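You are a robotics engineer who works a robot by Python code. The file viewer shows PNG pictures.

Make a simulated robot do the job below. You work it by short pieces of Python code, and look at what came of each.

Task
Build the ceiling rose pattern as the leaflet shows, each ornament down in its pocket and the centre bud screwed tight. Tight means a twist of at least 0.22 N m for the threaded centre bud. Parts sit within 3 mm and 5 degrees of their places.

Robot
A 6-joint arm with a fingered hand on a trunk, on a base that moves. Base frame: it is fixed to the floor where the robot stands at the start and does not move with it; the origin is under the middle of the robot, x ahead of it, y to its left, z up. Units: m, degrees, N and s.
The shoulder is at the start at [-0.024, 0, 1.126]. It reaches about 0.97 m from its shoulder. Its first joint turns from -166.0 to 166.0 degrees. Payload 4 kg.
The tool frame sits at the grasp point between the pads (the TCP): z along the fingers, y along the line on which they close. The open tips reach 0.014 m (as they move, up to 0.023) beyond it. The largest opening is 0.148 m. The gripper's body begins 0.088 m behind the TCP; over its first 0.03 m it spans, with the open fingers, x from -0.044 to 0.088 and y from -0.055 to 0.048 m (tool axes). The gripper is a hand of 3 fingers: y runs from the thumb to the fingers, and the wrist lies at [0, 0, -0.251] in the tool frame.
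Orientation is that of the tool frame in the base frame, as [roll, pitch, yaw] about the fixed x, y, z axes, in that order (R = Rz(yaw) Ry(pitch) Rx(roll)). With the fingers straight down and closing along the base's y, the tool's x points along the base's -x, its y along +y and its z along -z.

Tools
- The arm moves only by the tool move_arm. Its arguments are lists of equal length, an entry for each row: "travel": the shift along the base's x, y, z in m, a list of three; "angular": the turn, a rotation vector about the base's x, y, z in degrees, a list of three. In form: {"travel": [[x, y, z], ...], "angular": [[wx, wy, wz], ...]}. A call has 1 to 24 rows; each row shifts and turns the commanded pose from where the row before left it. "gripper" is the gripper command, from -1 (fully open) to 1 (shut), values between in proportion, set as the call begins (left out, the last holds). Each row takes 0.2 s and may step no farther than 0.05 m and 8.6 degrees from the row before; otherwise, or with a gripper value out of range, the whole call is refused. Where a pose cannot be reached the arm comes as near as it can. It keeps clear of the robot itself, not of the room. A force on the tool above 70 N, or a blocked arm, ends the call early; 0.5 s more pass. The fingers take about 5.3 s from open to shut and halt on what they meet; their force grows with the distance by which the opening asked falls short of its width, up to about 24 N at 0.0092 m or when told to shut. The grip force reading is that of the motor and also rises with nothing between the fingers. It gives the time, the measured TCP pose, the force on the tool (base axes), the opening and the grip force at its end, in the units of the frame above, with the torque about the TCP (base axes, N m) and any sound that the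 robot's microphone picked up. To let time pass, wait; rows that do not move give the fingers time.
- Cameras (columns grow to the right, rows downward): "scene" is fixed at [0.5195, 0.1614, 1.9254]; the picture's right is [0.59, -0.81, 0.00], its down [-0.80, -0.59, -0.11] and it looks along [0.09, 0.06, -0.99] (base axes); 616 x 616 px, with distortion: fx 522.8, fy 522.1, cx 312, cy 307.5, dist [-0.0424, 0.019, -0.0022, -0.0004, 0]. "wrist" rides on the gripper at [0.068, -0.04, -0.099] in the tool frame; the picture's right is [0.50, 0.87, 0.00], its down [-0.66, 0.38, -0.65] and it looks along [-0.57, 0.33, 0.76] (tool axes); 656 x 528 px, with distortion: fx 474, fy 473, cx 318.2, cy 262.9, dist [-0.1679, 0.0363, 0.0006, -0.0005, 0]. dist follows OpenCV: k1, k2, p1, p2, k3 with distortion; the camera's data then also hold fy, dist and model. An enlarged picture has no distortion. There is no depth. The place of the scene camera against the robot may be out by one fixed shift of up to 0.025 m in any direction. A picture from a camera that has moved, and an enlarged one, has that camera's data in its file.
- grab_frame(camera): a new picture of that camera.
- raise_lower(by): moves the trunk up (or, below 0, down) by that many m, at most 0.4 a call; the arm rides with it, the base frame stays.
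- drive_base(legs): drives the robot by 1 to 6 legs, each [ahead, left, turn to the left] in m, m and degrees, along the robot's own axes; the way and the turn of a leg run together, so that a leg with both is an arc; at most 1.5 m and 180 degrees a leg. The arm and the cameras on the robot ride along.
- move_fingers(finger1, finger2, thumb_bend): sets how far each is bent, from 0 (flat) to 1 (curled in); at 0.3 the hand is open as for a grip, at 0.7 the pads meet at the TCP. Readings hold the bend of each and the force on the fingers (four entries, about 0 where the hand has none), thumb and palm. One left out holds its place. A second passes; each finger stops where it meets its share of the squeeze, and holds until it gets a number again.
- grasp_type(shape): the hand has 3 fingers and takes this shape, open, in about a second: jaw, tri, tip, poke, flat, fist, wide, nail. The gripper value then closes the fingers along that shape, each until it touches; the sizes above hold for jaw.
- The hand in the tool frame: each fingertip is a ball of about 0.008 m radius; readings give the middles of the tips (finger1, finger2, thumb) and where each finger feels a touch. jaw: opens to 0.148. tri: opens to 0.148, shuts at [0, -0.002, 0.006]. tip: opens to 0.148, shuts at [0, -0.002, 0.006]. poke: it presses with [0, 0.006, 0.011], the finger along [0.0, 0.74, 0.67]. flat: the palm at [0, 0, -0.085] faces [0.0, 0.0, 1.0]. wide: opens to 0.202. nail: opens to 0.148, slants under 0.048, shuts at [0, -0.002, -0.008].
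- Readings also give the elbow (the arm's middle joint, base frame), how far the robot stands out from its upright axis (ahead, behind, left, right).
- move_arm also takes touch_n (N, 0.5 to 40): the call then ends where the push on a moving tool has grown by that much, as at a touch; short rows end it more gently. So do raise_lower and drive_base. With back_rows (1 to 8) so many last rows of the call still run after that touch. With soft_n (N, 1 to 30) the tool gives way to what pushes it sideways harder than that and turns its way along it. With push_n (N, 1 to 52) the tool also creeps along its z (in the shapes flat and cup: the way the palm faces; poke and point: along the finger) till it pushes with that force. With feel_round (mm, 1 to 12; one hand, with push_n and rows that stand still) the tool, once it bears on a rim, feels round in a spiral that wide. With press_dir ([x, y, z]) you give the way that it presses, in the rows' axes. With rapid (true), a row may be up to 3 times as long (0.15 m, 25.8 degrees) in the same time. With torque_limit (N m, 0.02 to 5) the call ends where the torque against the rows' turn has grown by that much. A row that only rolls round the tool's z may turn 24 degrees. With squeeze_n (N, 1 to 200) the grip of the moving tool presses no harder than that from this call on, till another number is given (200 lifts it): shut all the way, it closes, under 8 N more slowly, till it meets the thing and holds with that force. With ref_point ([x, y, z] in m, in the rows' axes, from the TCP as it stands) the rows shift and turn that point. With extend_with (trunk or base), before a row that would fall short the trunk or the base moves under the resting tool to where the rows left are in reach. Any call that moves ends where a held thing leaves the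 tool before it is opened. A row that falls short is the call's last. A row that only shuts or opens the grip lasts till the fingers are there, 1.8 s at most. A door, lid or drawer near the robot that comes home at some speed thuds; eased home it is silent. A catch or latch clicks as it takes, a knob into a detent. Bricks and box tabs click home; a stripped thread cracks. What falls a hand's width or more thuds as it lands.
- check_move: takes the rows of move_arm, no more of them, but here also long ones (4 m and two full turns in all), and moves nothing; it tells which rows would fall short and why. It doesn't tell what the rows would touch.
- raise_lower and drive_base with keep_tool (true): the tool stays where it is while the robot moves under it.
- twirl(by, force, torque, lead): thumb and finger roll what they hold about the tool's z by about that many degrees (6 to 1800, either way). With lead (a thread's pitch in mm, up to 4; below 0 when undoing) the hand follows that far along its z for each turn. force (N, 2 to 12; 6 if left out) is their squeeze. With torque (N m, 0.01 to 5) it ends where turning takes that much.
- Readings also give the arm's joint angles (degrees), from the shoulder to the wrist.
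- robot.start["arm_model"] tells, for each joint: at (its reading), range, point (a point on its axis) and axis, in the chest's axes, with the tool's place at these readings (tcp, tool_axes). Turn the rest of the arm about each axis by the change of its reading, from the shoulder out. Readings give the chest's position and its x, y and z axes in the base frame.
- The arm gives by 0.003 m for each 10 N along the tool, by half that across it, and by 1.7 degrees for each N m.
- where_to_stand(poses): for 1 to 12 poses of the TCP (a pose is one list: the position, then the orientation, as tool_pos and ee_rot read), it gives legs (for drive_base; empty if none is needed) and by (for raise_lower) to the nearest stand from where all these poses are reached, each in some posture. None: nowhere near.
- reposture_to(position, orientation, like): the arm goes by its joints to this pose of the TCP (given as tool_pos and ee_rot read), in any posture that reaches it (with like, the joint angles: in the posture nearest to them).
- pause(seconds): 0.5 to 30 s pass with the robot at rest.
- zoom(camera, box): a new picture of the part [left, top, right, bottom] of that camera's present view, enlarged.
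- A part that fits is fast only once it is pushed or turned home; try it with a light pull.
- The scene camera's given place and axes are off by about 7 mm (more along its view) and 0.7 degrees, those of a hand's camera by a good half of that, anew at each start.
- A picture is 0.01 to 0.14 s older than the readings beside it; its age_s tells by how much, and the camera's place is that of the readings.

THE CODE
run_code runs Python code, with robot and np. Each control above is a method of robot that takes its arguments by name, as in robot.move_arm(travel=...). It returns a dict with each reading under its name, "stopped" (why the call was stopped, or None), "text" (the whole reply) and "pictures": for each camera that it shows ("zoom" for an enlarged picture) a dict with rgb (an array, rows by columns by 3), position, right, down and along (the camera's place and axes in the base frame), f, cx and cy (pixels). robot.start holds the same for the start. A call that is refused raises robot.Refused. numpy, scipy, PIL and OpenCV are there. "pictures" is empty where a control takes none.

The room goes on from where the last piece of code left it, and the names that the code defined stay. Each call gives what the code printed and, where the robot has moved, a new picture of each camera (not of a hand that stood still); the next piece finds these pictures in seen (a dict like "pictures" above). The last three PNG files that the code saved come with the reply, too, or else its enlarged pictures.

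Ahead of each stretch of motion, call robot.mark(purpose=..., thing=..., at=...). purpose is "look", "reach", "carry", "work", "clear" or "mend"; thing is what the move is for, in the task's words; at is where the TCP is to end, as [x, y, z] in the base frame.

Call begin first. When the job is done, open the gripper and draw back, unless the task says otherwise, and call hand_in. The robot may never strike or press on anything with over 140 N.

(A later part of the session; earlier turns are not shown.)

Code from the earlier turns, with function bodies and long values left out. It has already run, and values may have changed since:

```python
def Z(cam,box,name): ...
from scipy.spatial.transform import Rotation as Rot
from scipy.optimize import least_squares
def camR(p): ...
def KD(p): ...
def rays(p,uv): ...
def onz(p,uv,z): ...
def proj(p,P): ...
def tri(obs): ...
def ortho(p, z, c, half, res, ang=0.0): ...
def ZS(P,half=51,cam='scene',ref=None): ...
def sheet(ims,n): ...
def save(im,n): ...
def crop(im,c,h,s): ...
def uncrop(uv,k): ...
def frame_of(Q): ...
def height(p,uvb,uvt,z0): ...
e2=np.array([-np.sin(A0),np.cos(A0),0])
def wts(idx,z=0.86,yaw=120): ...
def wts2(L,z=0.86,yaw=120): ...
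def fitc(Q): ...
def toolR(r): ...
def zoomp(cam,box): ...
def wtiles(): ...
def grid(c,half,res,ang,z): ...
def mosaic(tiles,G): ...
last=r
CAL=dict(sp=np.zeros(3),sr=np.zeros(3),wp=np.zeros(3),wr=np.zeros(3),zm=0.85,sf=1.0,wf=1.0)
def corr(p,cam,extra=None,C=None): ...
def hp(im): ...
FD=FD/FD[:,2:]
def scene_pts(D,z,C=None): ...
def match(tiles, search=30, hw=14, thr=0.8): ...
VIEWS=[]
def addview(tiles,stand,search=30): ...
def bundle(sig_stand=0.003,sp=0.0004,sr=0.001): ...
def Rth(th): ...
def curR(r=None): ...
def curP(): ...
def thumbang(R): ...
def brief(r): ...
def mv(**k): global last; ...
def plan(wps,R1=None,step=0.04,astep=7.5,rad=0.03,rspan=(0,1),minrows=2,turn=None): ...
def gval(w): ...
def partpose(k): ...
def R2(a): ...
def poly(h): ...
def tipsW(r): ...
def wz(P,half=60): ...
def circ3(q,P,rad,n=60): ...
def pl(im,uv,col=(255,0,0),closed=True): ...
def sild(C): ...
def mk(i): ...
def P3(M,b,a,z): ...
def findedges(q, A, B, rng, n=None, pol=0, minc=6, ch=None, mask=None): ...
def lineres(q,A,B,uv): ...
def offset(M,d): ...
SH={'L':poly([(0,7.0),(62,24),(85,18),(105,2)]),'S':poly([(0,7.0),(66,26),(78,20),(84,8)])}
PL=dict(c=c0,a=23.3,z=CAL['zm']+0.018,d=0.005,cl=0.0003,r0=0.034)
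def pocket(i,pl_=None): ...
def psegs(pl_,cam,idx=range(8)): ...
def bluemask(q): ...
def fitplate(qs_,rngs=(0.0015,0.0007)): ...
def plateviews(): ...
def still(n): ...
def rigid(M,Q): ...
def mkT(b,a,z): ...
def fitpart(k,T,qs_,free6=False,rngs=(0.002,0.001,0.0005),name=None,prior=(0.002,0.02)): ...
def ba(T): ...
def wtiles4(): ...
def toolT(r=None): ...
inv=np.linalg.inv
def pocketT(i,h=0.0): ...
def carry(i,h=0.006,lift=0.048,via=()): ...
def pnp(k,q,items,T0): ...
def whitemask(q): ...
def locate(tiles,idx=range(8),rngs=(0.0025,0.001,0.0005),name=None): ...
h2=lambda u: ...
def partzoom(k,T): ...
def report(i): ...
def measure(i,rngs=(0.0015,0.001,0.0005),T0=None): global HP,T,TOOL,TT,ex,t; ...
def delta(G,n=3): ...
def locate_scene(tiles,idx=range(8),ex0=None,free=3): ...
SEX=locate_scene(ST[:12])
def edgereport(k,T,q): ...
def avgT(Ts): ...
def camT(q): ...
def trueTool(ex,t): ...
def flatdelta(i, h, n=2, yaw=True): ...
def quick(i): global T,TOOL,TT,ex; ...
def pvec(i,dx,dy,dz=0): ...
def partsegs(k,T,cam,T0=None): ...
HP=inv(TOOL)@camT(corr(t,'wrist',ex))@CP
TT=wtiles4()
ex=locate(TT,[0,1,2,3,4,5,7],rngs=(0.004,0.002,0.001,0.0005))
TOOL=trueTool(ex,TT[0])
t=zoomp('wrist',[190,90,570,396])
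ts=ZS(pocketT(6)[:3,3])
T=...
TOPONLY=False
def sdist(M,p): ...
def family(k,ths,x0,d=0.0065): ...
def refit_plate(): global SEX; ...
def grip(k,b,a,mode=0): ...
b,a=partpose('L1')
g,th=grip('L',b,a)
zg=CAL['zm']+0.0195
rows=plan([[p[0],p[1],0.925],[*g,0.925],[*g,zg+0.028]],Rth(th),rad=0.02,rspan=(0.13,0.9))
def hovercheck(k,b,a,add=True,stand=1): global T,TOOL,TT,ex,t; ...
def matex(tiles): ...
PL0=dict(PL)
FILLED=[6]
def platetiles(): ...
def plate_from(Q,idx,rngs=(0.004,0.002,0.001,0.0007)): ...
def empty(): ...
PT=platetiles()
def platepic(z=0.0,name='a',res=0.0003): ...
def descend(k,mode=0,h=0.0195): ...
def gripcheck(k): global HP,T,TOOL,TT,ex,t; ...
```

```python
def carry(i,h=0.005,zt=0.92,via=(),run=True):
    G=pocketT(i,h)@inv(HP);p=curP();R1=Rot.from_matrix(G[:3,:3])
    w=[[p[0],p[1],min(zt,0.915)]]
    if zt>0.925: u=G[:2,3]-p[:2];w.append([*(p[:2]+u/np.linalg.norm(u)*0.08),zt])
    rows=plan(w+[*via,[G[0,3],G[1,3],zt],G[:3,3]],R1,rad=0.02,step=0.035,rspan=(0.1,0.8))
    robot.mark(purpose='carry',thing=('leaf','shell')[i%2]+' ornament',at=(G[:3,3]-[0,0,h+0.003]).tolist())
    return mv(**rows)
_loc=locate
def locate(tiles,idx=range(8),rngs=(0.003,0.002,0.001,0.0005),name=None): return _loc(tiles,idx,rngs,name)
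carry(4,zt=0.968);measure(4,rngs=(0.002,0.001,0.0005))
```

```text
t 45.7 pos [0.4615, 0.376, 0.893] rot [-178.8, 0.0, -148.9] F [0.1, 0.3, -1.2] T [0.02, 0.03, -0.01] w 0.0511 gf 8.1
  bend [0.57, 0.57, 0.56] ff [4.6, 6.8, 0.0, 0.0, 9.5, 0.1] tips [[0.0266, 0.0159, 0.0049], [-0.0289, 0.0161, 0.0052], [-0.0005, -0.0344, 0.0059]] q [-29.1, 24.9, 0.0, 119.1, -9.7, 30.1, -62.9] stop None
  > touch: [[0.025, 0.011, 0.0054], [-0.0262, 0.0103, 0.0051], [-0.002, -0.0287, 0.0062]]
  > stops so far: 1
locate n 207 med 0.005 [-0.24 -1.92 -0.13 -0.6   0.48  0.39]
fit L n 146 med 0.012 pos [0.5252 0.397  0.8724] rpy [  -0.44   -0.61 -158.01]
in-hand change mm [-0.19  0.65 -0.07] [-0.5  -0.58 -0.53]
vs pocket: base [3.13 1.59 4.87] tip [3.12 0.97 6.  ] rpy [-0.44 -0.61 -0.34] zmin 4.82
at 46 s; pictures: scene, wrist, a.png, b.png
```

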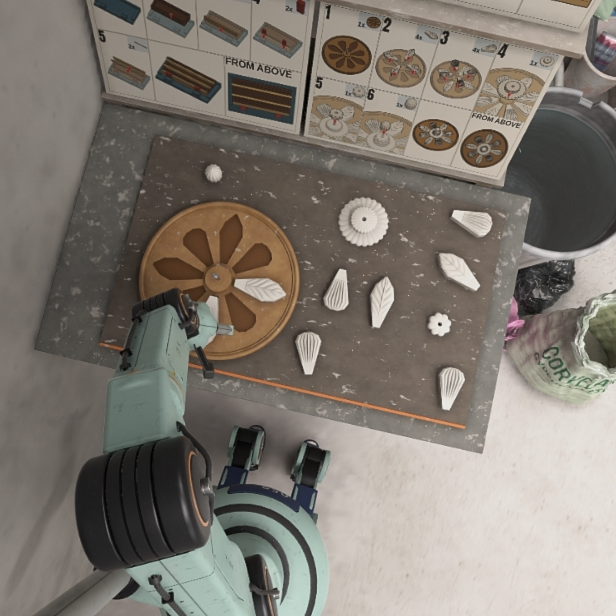

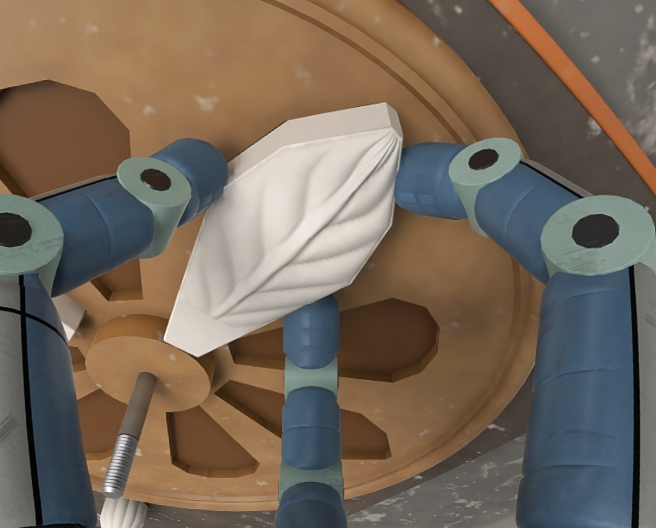

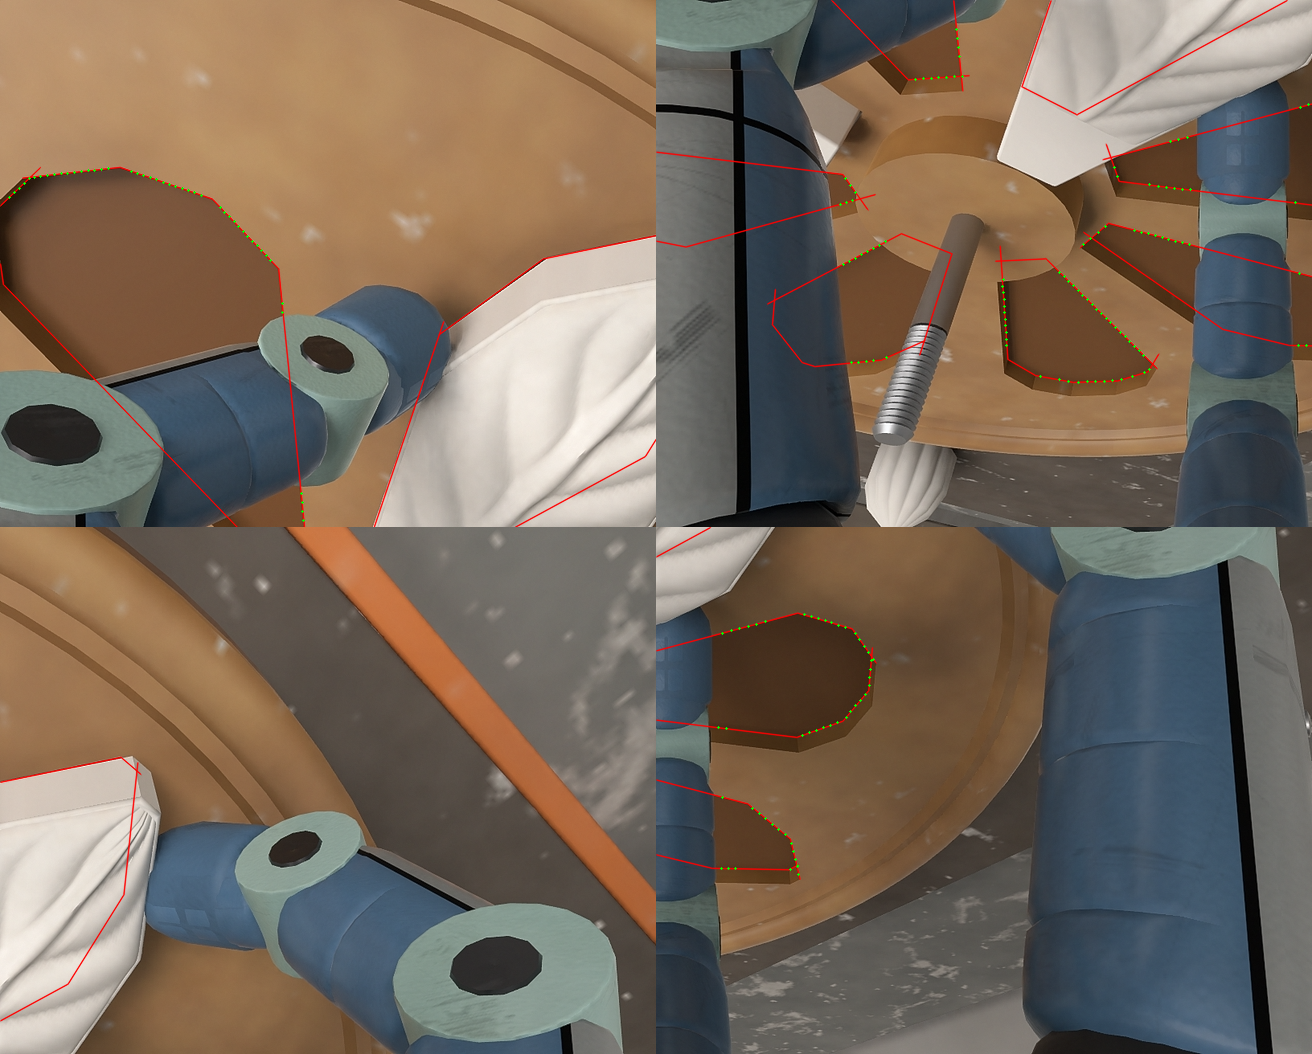

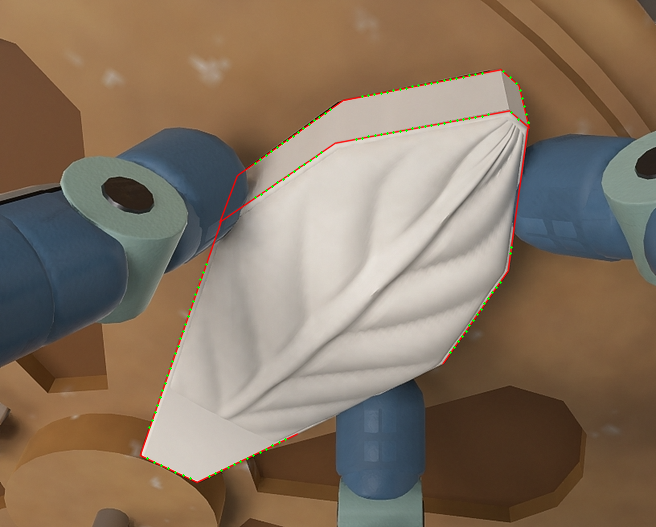

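```python
def withscene(i,name=None):
    global T,HP,ts
    k='LS'[i%2];ts=ZS(T[:3,:3]@[0.04,0,0.01]+T[:3,3])
    T=fitpart(k,T,[corr(t,'wrist',ex),corr(ts,'scene',SEX)],free6=True,rngs=(0.001,0.0007,0.0004),name=name);HP=inv(TOOL)@T;report(i)
withscene(4)
mv(**flatdelta(4,0.0012,3));quick(4)
save(partzoom('L',T)['rgb'],'a')
```

```text
fit L n 207 med 0.016 pos [0.5251 0.3971 0.8723] rpy [  -0.48   -0.67 -157.93]
vs pocket: base [3.12 1.5  4.83] tip [3.11 1.02 6.06] rpy [-0.48 -0.67 -0.26] zmin 4.77
delta mm [ 2.42  2.27 -4.24] yaw 0.26
t 46.7 pos [0.4651, 0.3783, 0.8867] rot [-178.8, 0.1, -148.9] F [-0.2, -0.5, -0.1] T [0.01, 0.03, -0.03] w 0.0511 gf 7.6
  bend [0.57, 0.57, 0.56] ff [4.7, 6.7, 0.0, 0.0, 9.7, 0.0] tips [[0.0266, 0.0159, 0.0049], [-0.0289, 0.0161, 0.0052], [-0.0005, -0.0344, 0.0059]] q [-29.0, 25.9, 0.0, 118.3, -9.8, 29.9, -63.0] stop None
  > touch: [[0.0245, 0.0113, 0.005], [-0.0259, 0.0104, 0.0065], [-0.0025, -0.0283, 0.0063]]
  > stops so far: 1
locate n 241 med 0.007 [-0.49 -1.1  -0.04 -1.15 -1.33  0.39]
moved mm [ 3.72  2.78 -4.43] [ 0.03 -0.06  0.02]
vs pocket: base [-1.41  0.32  0.47] tip [-1.41 -0.13  1.58] rpy [-0.48 -0.61 -0.24] zmin 0.41
at 47 s; pictures: scene, wrist, a.png
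```

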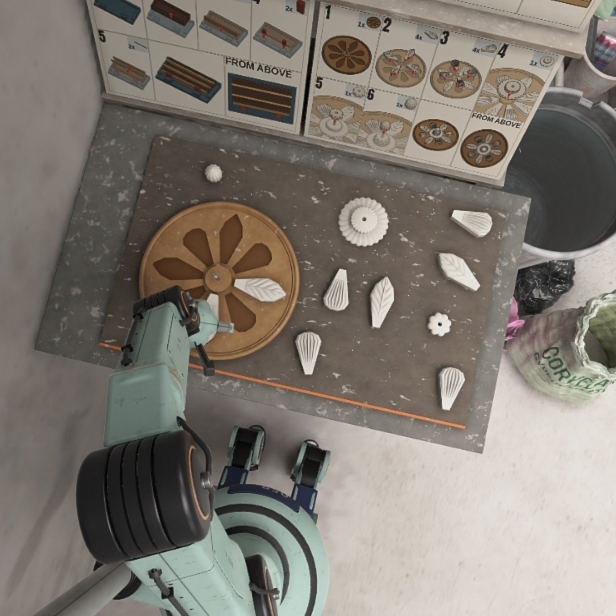

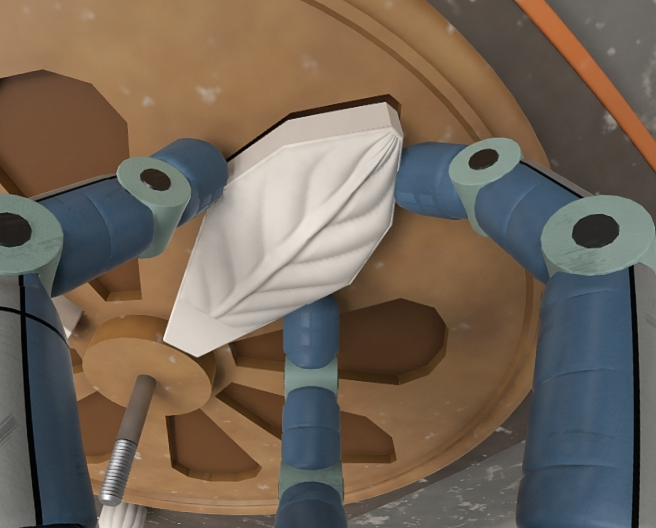

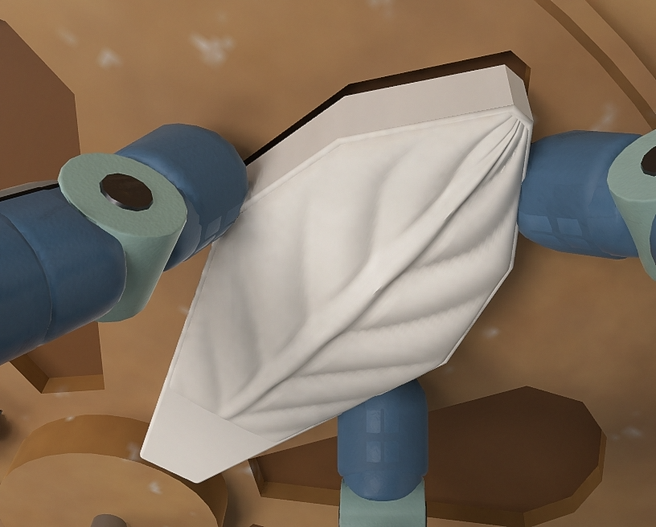

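```python
print(last['chest position'])
rows=[pvec(4,1.3,-0.1,0),[0,0,-0.0005]]+[[0,0,-0.001]]*3
mv(travel=rows,angular=[[0,0,0.2]]+[[0,0,0]]*(len(rows)-1),touch_n=2.5);quick(4);print(last['chest position'])
save(partzoom('L',T)['rgb'],'a')
```

```text
[0.1518, 0.0416, 1.1304]
t 48.2 pos [0.4655, 0.3781, 0.884] rot [-178.8, 0.2, -148.9] F [-0.5, -0.1, 1.5] T [0.04, -0.08, -0.03] w 0.0514 gf 8.3
  bend [0.57, 0.57, 0.56] ff [4.5, 7.1, 0.0, 0.0, 10.2, 0.0] tips [[0.028, 0.0149, 0.0043], [-0.0279, 0.015, 0.0047], [-0.0005, -0.0344, 0.0059]] q [-29.0, 26.1, 0.0, 118.4, -10.0, 29.4, -62.7] stop stopped in row 5: the force on the tool changed by as much as was asked; the commanded pose now lies on the row's line, as far along as the tool got
  > touch: [[0.0244, 0.0097, 0.0052], [-0.0257, 0.0104, 0.0047], [-0.0016, -0.0295, 0.0059]]
  > stops so far: 1
  > stopped in row 5: the force on the tool changed by as much as was asked; the commanded pose now lies on the row's line, as far along as the tool got
locate n 207 med 0.005 [-0.09 -1.11 -0.98  0.13  0.22  1.1 ]
moved mm [-0.38 -0.12 -1.98] [ 0.06 -0.11 -0.02]
vs pocket: base [-1.05  0.3  -1.36] tip [-1.06 -0.18 -0.48] rpy [-0.5  -0.48 -0.26] zmin -1.42
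[0.1518, 0.0416, 1.1304]
at 48 s; pictures: scene, wrist, a.png
```

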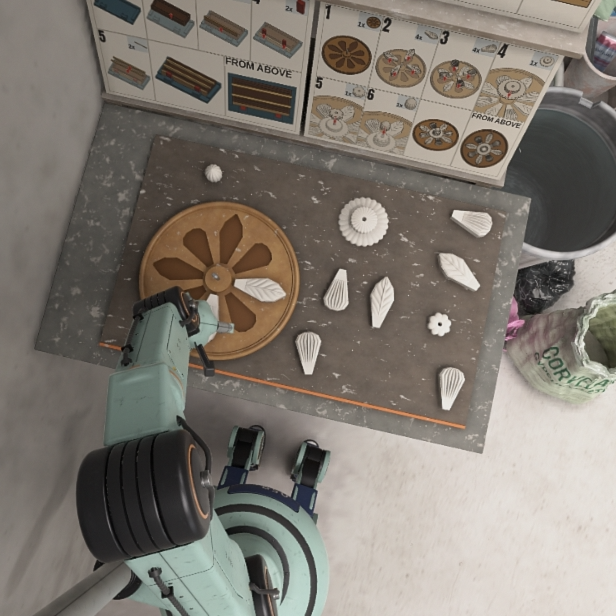

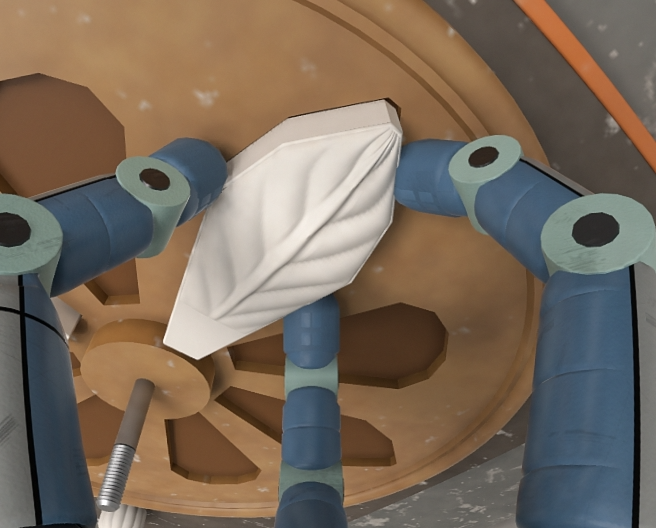

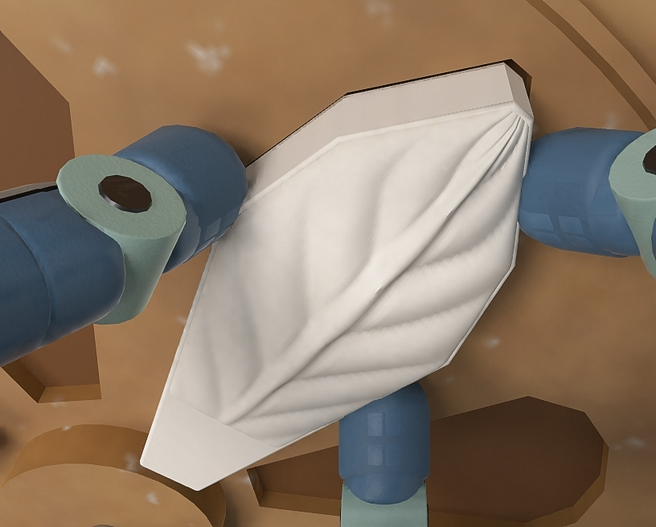

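```python
rows=[pvec(4,0.7,-0.1,0.2),pvec(4,0.7,0,0),[0,0,-0.0005]]+[[0,0,-0.0009]]*2
mv(travel=rows,angular=[[0,0,0]]*len(rows),touch_n=4);quick(4)
save(partzoom('L',T)['rgb'],'a')
```

```text
t 50.0 pos [0.4635, 0.378, 0.8831] rot [-178.8, 0.1, -148.9] F [0.6, -0.5, 1.4] T [0.01, -0.01, -0.03] w 0.0514 gf 8.1
  bend [0.57, 0.57, 0.56] ff [4.9, 7.4, 0.0, 0.0, 9.9, 0.0] tips [[0.028, 0.0149, 0.0043], [-0.0279, 0.015, 0.0047], [-0.0005, -0.0344, 0.0059]] q [-29.1, 26.2, 0.0, 118.5, -9.9, 29.2, -62.7] stop stopped in row 5: the force on the tool changed by as much as was asked; the commanded pose now lies on the row's line, as far along as the tool got
  > touch: [[0.0248, 0.0116, 0.0059], [-0.0261, 0.0123, 0.0054], [-0.0017, -0.0292, 0.0054]]
  > stops so far: 1
  > stopped in row 5: the force on the tool changed by as much as was asked; the commanded pose now lies on the row's line, as far along as the tool got
locate n 202 med 0.008 [ 0.08 -1.38  0.68  1.04 -1.19  0.69]
moved mm [-1.14  0.27 -1.5 ] [0.02 0.11 0.01]
vs pocket: base [-0.07 -0.41 -2.98] tip [-0.08 -0.87 -1.92] rpy [-0.56 -0.58 -0.25] zmin -3.05
at 50 s; pictures: scene, wrist, a.png
```

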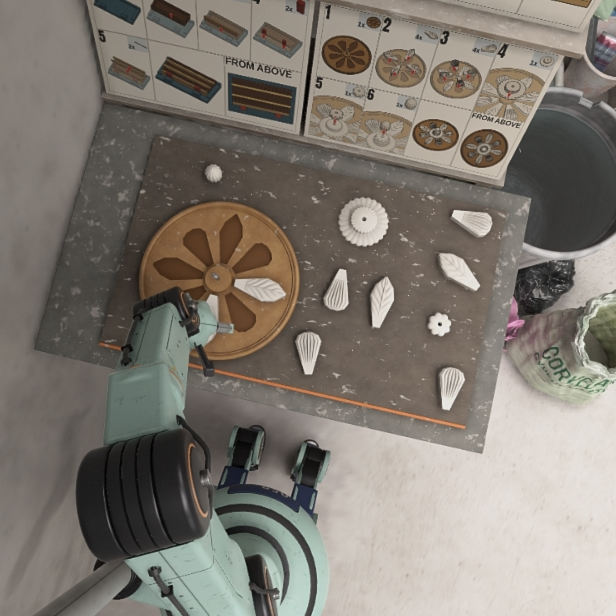

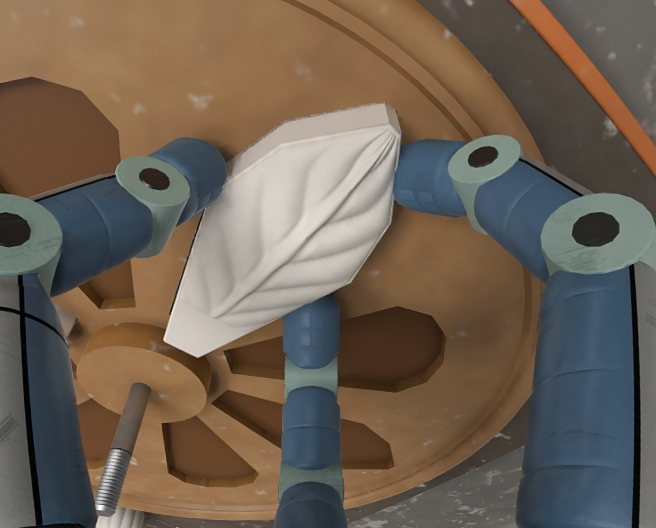

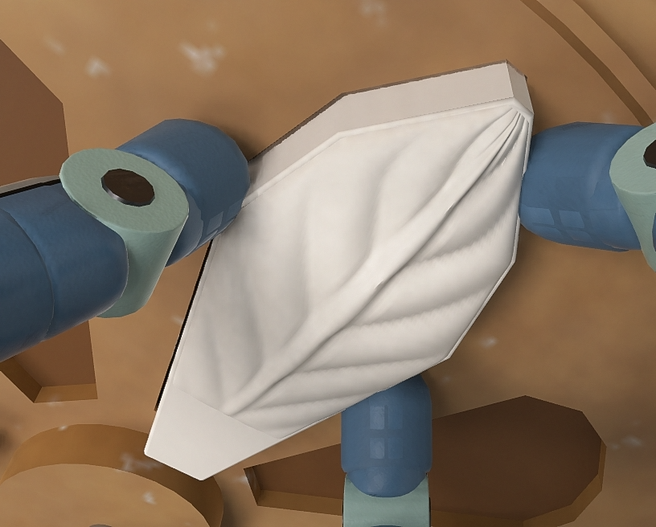

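```python
def topfit(i,T0=None,name='b'):
    global T,t,ts,TOPONLY
    k='LS'[i%2];T0=T if T0 is None else T0
    t=partzoom(k,T0);ts=ZS(T0[:3,:3]@[0.04,0,0.01]+T0[:3,3]);TOPONLY=True
    try: T=fitpart(k,T0,[corr(t,'wrist',ex),corr(ts,'scene',SEX)],free6=True,rngs=(0.0015,0.001,0.001,0.0007,0.0004),name=name)
    finally: TOPONLY=False
    report(i);print('TCP over plate',round((TOOL[2,3]-PL['z'])*1000,2))
topfit(4)
```

```text
fit L n 136 med 0.025 pos [0.5272 0.4    0.865 ] rpy [  -0.63   -0.35 -157.49]
vs pocket: base [ 0.09 -0.37 -2.51] tip [ 0.09 -0.04 -1.88] rpy [-0.63 -0.35  0.18] zmin -2.59
TCP over plate 16.64
at 50 s; pictures: b.png
```

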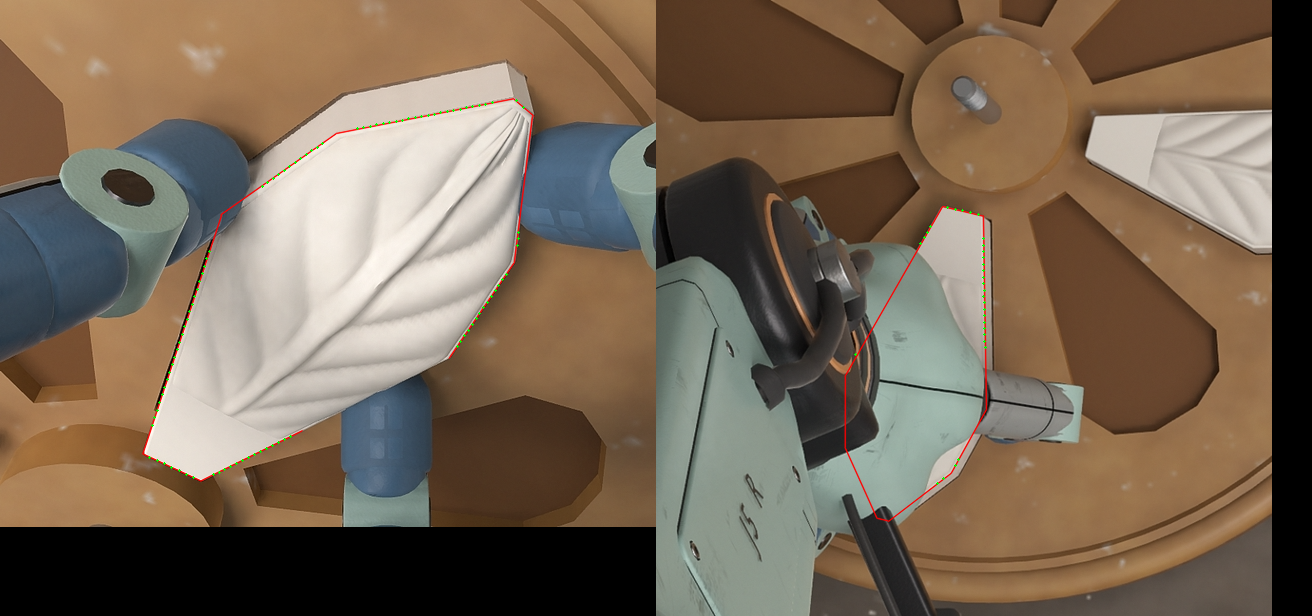

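```python
def release(i,w):
    global TT,ex,TOOL
    robot.mark(purpose='clear',thing=('leaf','shell')[i%2]+' ornament',at=(curP()+[0,0,0.035]).tolist())
    mv(travel=[[0,0,0],[0,0,0.0003],[0,0,0.0007],[0,0,0.001]],angular=[[0,0,0]]*4,gripper=gval(w))
    if i not in FILLED: FILLED.append(i)
    TT=wtiles4();ex=locate(TT,empty());TOOL=trueTool(ex,TT[0]);topfit(i,pocketT(i,-0.005))
release(4,0.061)
```

```text
t 51.8 pos [0.4638, 0.3772, 0.8851] rot [-178.8, 0.1, -148.9] F [0.4, -0.1, -0.2] T [0.01, 0.0, -0.01] w 0.0598 gf 0.0
  bend [0.54, 0.54, 0.54] ff [0.1, 0.0, 0.0, 0.0, 0.1, 0.0] tips [[0.0322, 0.0186, 0.0059], [-0.0331, 0.019, 0.0059], [-0.0003, -0.0377, 0.0061]] q [-29.0, 25.9, 0.0, 118.7, -10.0, 29.4, -62.8] stop None
  > stops so far: 1
locate n 213 med 0.007 [-0.64 -0.68  0.17  0.28 -0.83  0.57]
fit L n 159 med 0.01 pos [0.5278 0.3991 0.8634] rpy [  -0.04   -0.02 -157.73]
vs pocket: base [-0.1   0.66 -4.14] tip [-0.1   0.54 -4.1 ] rpy [-0.04 -0.02 -0.07] zmin -4.15
TCP over plate 18.41
at 52 s; pictures: scene, wrist, b.png
```

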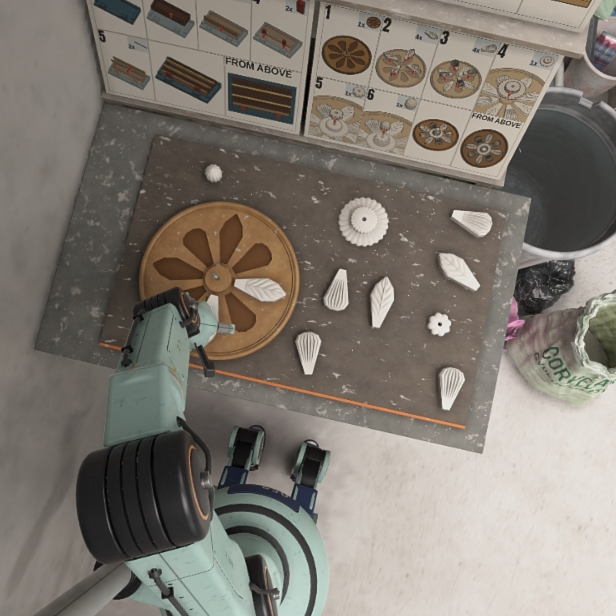

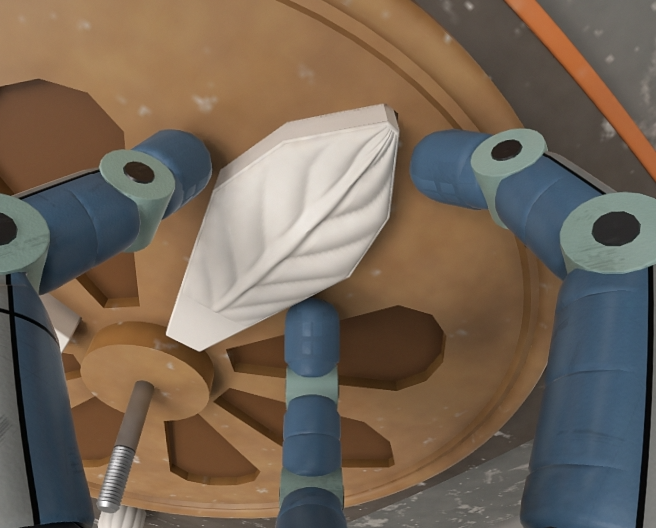

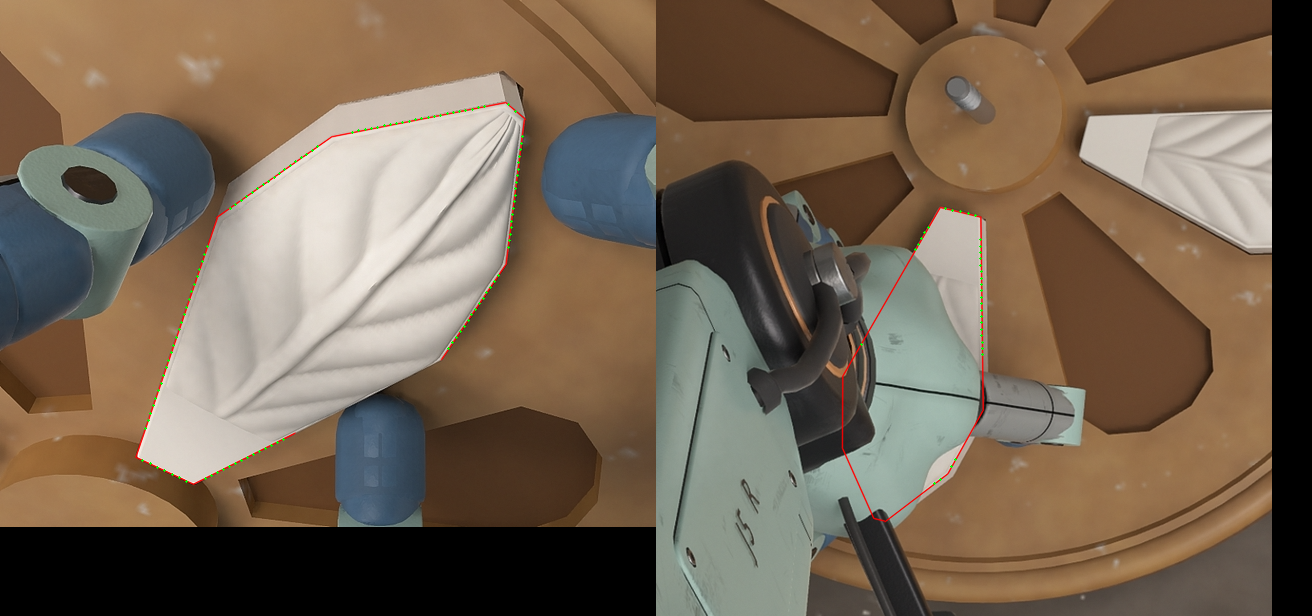

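```python
def scenepose(name):
    k=name[0];b,a=POSE.get(name) or partpose(name);T0=mkT(b,a,CAL['zm']);s=ZS(T0[:3,:3]@[0.048,0,0.01]+T0[:3,3])
    T1=fitpart(k,T0,[corr(s,'scene')],rngs=(0.006,0.003,0.0015,0.0008),name='c');POSE[name]=ba(T1);return POSE[name]
POSE={}
def goto(name,zt=0.95,mode=0,w=0.069,via=(),add=False,stand=1):
    k=name[0];b,a=scenepose(name);g,th=grip(k,b,a,mode);p=curP();zg=CAL['zm']+0.0195
    rows=plan([[p[0],p[1],zt],*via,[*g,max(0.93,zt-0.02)],[*g,zg+0.028]],Rth(th),rad=0.02,rspan=(0.08,0.9),step=0.045,astep=8.4)
    c=robot.check_move(**rows)['text']
    if not c.startswith('every'): print(c);return
    robot.mark(purpose='reach',thing={'L':'leaf','S':'shell'}[k]+' ornament',at=[*g,zg])
    mv(**rows,gripper=gval(w));hovercheck(k,b,a,add,stand)
goto('L4')
PT=platetiles();plate_from([corr(x,'scene',SEX) for x in PT],empty(),(0.002,0.001,0.0007));platepic(0.010)
```

```text
fit L n 134 med 0.015 pos [ 0.8522 -0.0223  0.8506] rpy [ 0.    0.   83.18]
t 56.5 pos [0.8626, 0.0423, 0.9003] rot [179.8, -0.1, 92.3] F [0.6, -0.8, -0.2] T [0.04, 0.02, 0.03] w 0.0682 gf 0.1
  bend [0.51, 0.51, 0.52] ff [0.0, 0.1, 0.1, 0.1, 0.0, 0.0] tips [[0.037, 0.0214, 0.006], [-0.0366, 0.0208, 0.0066], [-0.0004, -0.0423, 0.0063]] q [21.9, 56.9, 0.0, 50.3, 3.1, 65.6, -4.6] stop None
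  > stops so far: 1
mat n 25 med 0.026 [-2.63  2.15  0.34  0.39  0.24 -0.38]
fit L n 171 med 0.019 pos [ 0.8522 -0.0224  0.8506] rpy [ 0.    0.   83.25]
TCP in part [ 0.0673 -0.0008  0.0474] -260.7596733165003
plate n 484 med 0.043 [558.9  412.62] 22.32 from start mm [  2.93 -10.39] -0.73
at 57 s; pictures: scene, wrist, c.png, b.png, a.png
```

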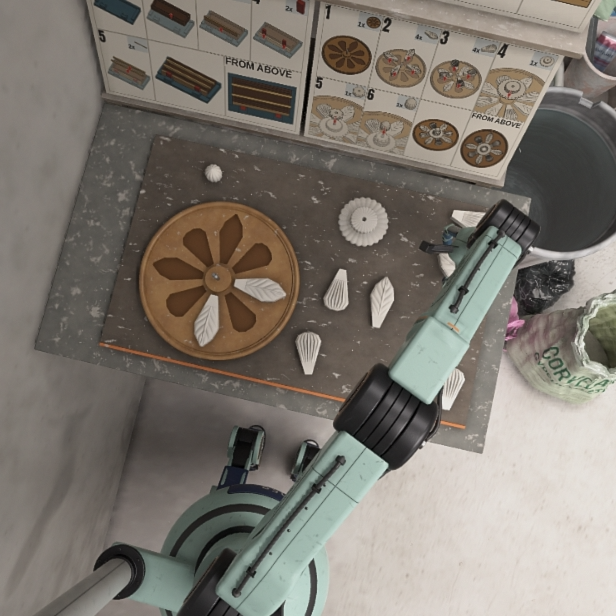

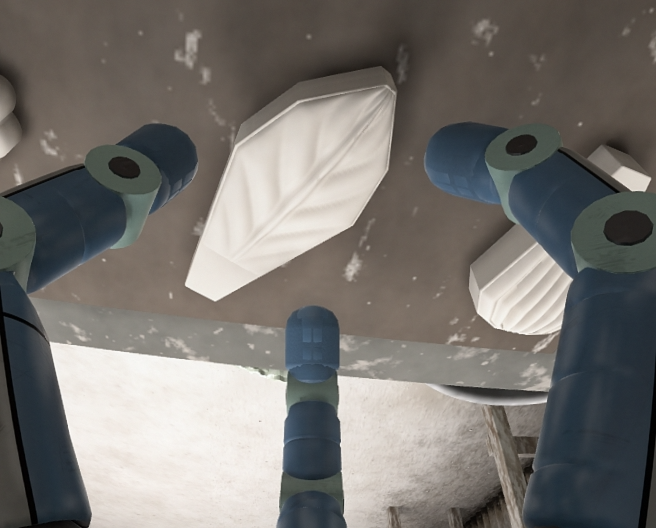

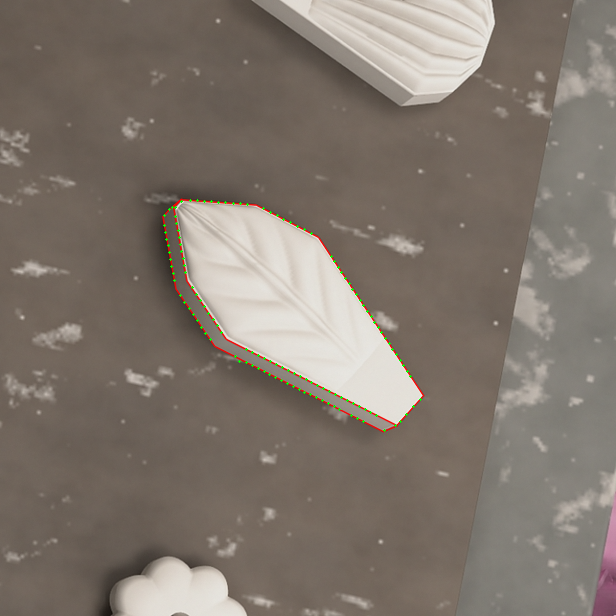

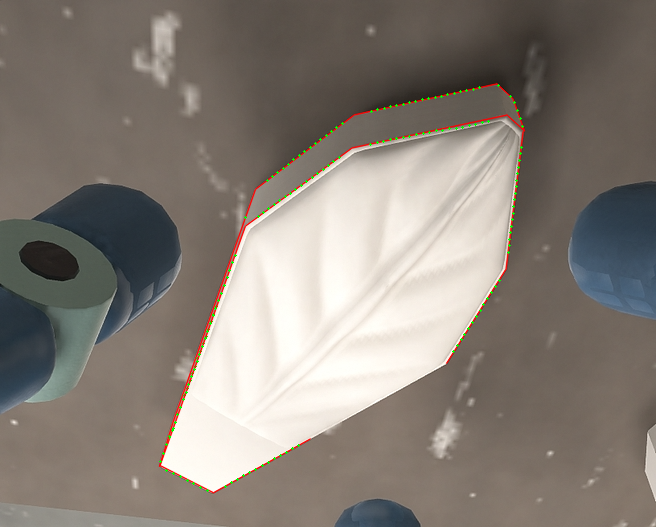

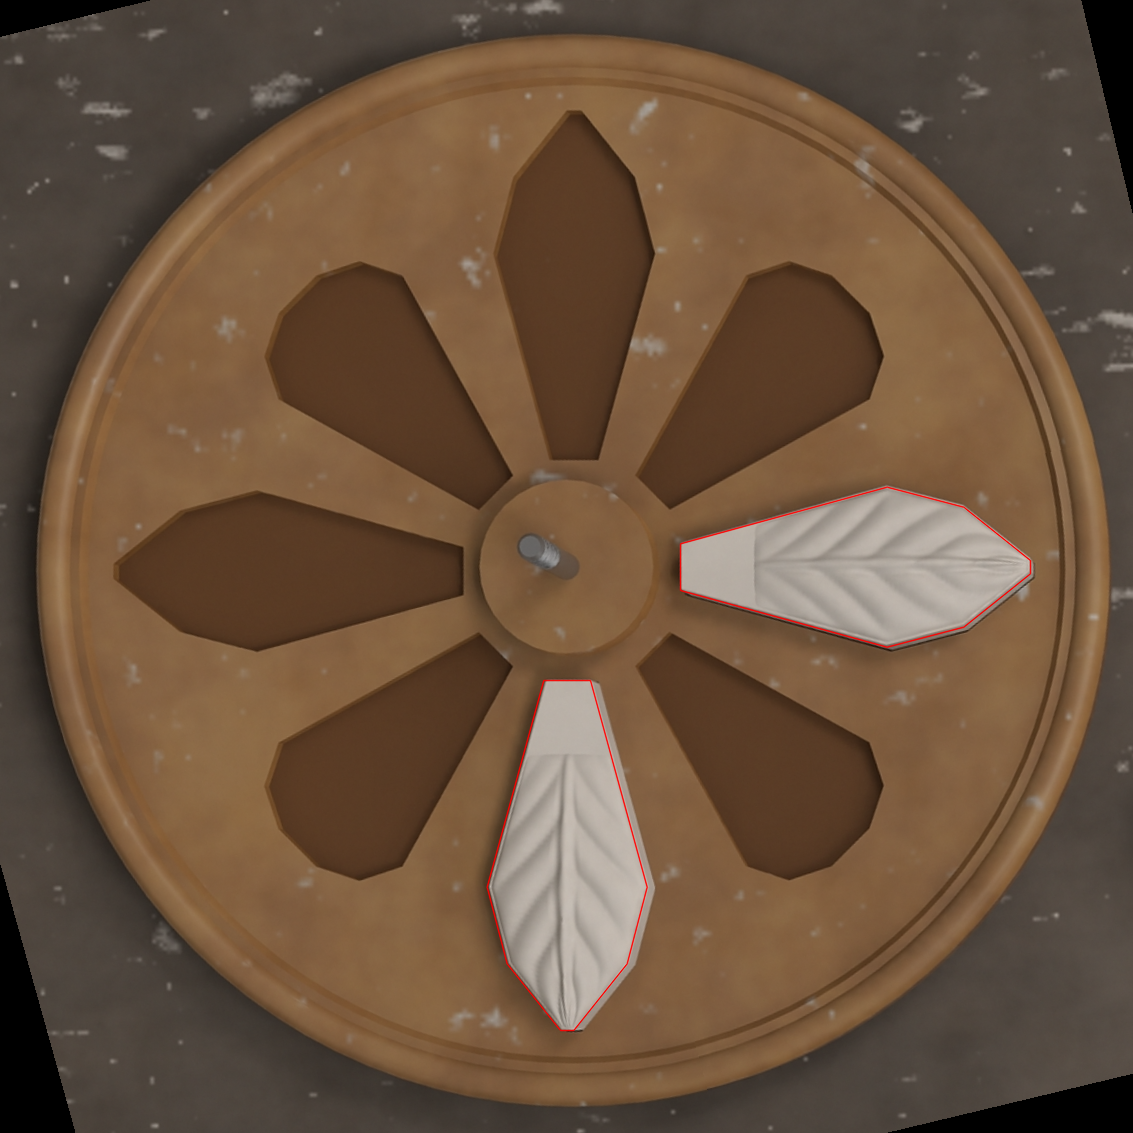

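```python
def recal():
    global PL0
    dc,da=PL['c']-PL0['c'],PL['a']-PL0['a'];refit_plate();PL0=dict(PL);PL['c']=PL0['c']+dc;PL['a']=PL0['a']+da
    plate_from([corr(x,'scene',SEX) for x in PT],empty(),(0.002,0.001,0.0007))
hovercheck('L',*ba(T),add=True);recal()
if descend('L',h=0.020):
    mv(**still(6),gripper=1,squeeze_n=8);gripcheck('L')
```

```text
matches 25 median shift mm [ 2.9658 -1.5719]
cal*1000 [  1.47 -11.84  13.89  -5.51   6.23   5.67   1.85  -0.38   1.67  -6.07   3.17  -0.74   0.92   0.87   0.59] 
sd [0.89 1.1  3.23 0.99 0.81 0.96 0.21 0.3  0.48 0.47 0.81 0.84 0.52 2.92 0.43] 
stands [-1.01 -0.14  0.4   0.    0.    0.  ]
0 258 med res mm 0.076 [-0.03 -0.    0.16 -0.57 -1.15  0.1 ]
1 270 med res mm 0.062 [ 1.21  0.42  0.31 -0.89  0.12 -1.33]
2 216 med res mm 0.051 [ 0.28 -0.37  0.88 -0.74  0.63  0.39]
3 199 med res mm 0.049 [-0.04 -0.41 -0.8   0.45  1.02  1.03]
4 66 med res mm 0.053 [-0.27 -0.38 -0.22  0.52 -0.53  0.08]
5 62 med res mm 0.069 [-0.13 -0.33 -0.64 -0.32 -0.58 -0.39]
6 39 med res mm 0.046 [ 0.19  0.28  0.24  0.85  0.33 -0.95]
7 25 med res mm 0.043 [-1.22  0.78  0.2   0.48  0.69 -0.5 ]
fit L n 178 med 0.038 pos [ 0.853  -0.0235  0.8509] rpy [ 0.    0.   83.27]
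TCP in part [ 0.0671 -0.0014  0.0469] -260.793343003224
1127 0.04828358114098003 {'c': array([0.5562, 0.4229]), 'a': np.float64(22.991543824039166), 'z': np.float64(0.8678098633599065), 'd': np.float64(0.005063951254582192), 'cl': np.float64(0.00048198714615268443), 'r0': np.float64(0.03398079264367188)} above mat 0.016892717239091803
1776 0.04324691741508703 {'c': array([0.5562, 0.4229]), 'a': np.float64(23.010919526899865), 'z': np.float64(0.8678170644403791), 'd': np.float64(0.005055599751448053), 'cl': np.float64(0.00048406646796877756), 'r0': np.float64(0.03398008206362449)} above mat 0.01689991831956439
1790 0.015967250586859813 {'c': array([0.5562, 0.4229]), 'a': np.float64(23.01104255521801), 'z': np.float64(0.8678394227489863), 'd': np.float64(0.00505394810628221), 'cl': np.float64(0.00047890044468199146), 'r0': np.float64(0.03397613623254464)} above mat 0.016922276628171584
scene locate n 967 med 0.05 [-0.03 -0.14  0.58  0.    0.    0.  ]
plate n 485 med 0.041 [559.16 412.52] 22.29 from start mm [  2.92 -10.38] -0.72
d [  1.8368  -0.5996 -26.9228] [-0.0679  0.1587 -0.2067]
t 58.2 pos [0.8645, 0.0433, 0.8712] rot [179.8, -0.1, 92.3] F [0.1, 0.1, 0.3] T [-0.03, -0.01, 0.04] w 0.0682 gf 0.1
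  bend [0.51, 0.51, 0.52] ff [0.0, 0.0, 0.0, 0.1, 0.0, 0.1] tips [[0.037, 0.0214, 0.006], [-0.0366, 0.0208, 0.0066], [-0.0004, -0.0423, 0.0063]] q [21.8, 59.3, 0.0, 49.8, 3.2, 63.6, -4.6] stop None
  > stops so far: 1
t 60.4 pos [0.8646, 0.0433, 0.8711] rot [179.8, -0.1, 92.3] F [-0.4, -0.4, 0.6] T [0.0, 0.03, -0.02] w 0.0498 gf 7.8
  bend [0.56, 0.57, 0.57] ff [5.7, 6.3, 0.0, 0.0, 8.7, 0.0] tips [[0.0273, 0.0166, 0.0049], [-0.0279, 0.017, 0.0061], [0.0008, -0.0328, 0.0053]] q [21.8, 59.3, 0.0, 49.8, 3.2, 63.6, -4.7] stop None
  > mean force: [0.1, 0.2, 0.14]
  > touch: [[0.0258, 0.0119, 0.0049], [-0.025, 0.0122, 0.0061], [0.0, -0.0271, 0.0065]]
  > stops so far: 1
mat n 20 med 0.021 [-0.2   0.54 -0.   -0.24  0.06 -1.06]
fit L n 162 med 0.097 pos [ 0.8526 -0.0238  0.8512] rpy [ 0.    0.   81.61]
fit L n 160 med 0.015 pos [ 0.8522 -0.0235  0.8516] rpy [-0.05 -0.39 81.62]
TCP in part [ 0.068  -0.0019  0.0194] -259.1069779718432
at 60 s; pictures: scene, wrist, b.png
```

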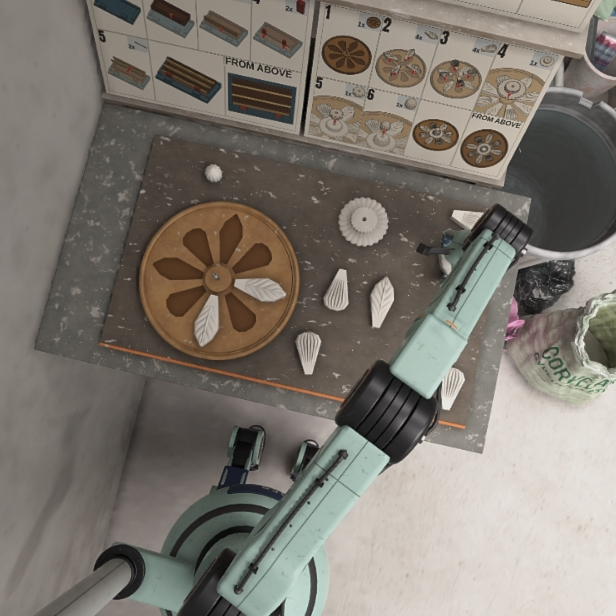

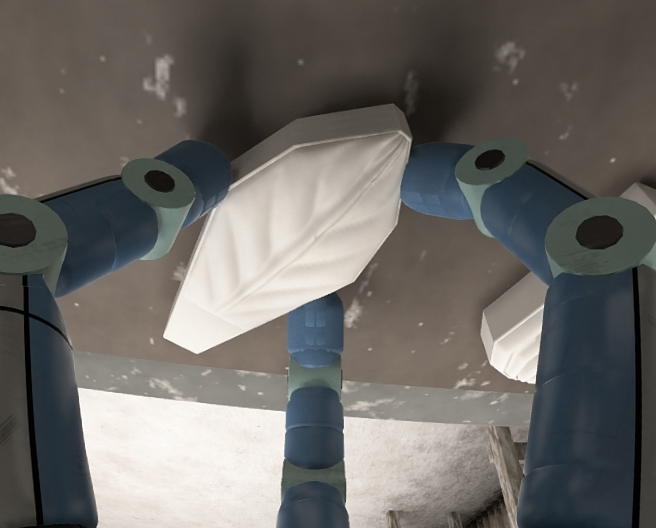

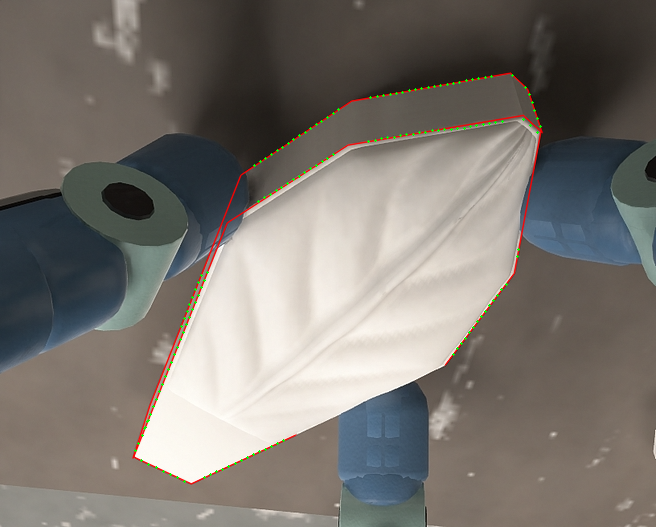

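```python
def tiltT(i,hb,dx=0.0,tilt=0.0):
    X=np.eye(4);X[:3,:3]=Rot.from_euler('y',-tilt,degrees=True).as_matrix();X[0,3]=dx
    return pocketT(i,hb)@X
def carry(i,h=0.004,zt=0.92,via=(),tilt=1.0,dx=0.001):
    G=tiltT(i,h,dx,tilt)@inv(HP);p=curP();R1=Rot.from_matrix(G[:3,:3])
    w=[[p[0],p[1],min(zt,0.915)]]
    if zt>0.925: u=G[:2,3]-p[:2];w.append([*(p[:2]+u/np.linalg.norm(u)*0.08),zt])
    rows=plan(w+[*via,[G[0,3],G[1,3],zt],G[:3,3]],R1,rad=0.02,step=0.037,rspan=(0.1,0.8))
    robot.mark(purpose='carry',thing=('leaf','shell')[i%2]+' ornament',at=(G[:3,3]-[0,0,h+0.003]).tolist())
    return mv(**rows)
carry(2,zt=0.968);measure(2,rngs=(0.002,0.001,0.0005))
last=robot.pause(seconds=0.6);quick(2)
```

```text
t 65.7 pos [0.5235, 0.5098, 0.8936] rot [179.9, -0.3, 122.8] F [-0.2, 0.3, 0.0] T [-0.02, 0.02, 0.0] w 0.05 gf 7.6
  bend [0.57, 0.57, 0.56] ff [5.6, 5.7, 0.1, 0.0, 10.2, 0.0] tips [[0.029, 0.016, 0.0053], [-0.0283, 0.0157, 0.006], [-0.0001, -0.0336, 0.0056]] q [-32.5, 39.7, 0.0, 88.2, -5.3, 45.6, 23.9] stop None
  > touch: [[0.0261, 0.0106, 0.0058], [-0.0259, 0.0112, 0.0062], [-0.0004, -0.0287, 0.0061]]
  > stops so far: 1
locate n 156 med 0.006 [-1.3  -0.37 -0.25 -0.52  0.91 -1.65]
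fit L n 134 med 0.065 pos [0.5443 0.4441 0.8725] rpy [ -2.73   0.08 112.18]
in-hand change mm [-0.46  0.66 -1.19] [-2.95  0.69  0.24]
vs pocket: base [0.89 1.8  4.62] tip [0.88 1.6  4.47] rpy [-2.73  0.08 -0.11] zmin 3.39
locate n 158 med 0.007 [-1.25 -0.26 -0.34 -0.51  1.26 -1.97]
moved mm [-0.45  0.05 -0.2 ] [ 0.03 -0.   -0.  ]
vs pocket: base [1.11 2.2  4.39] tip [1.11 2.   4.28] rpy [-2.74  0.06 -0.11] zmin 3.17
at 66 s; pictures: scene, wrist, b.png, a.png
```

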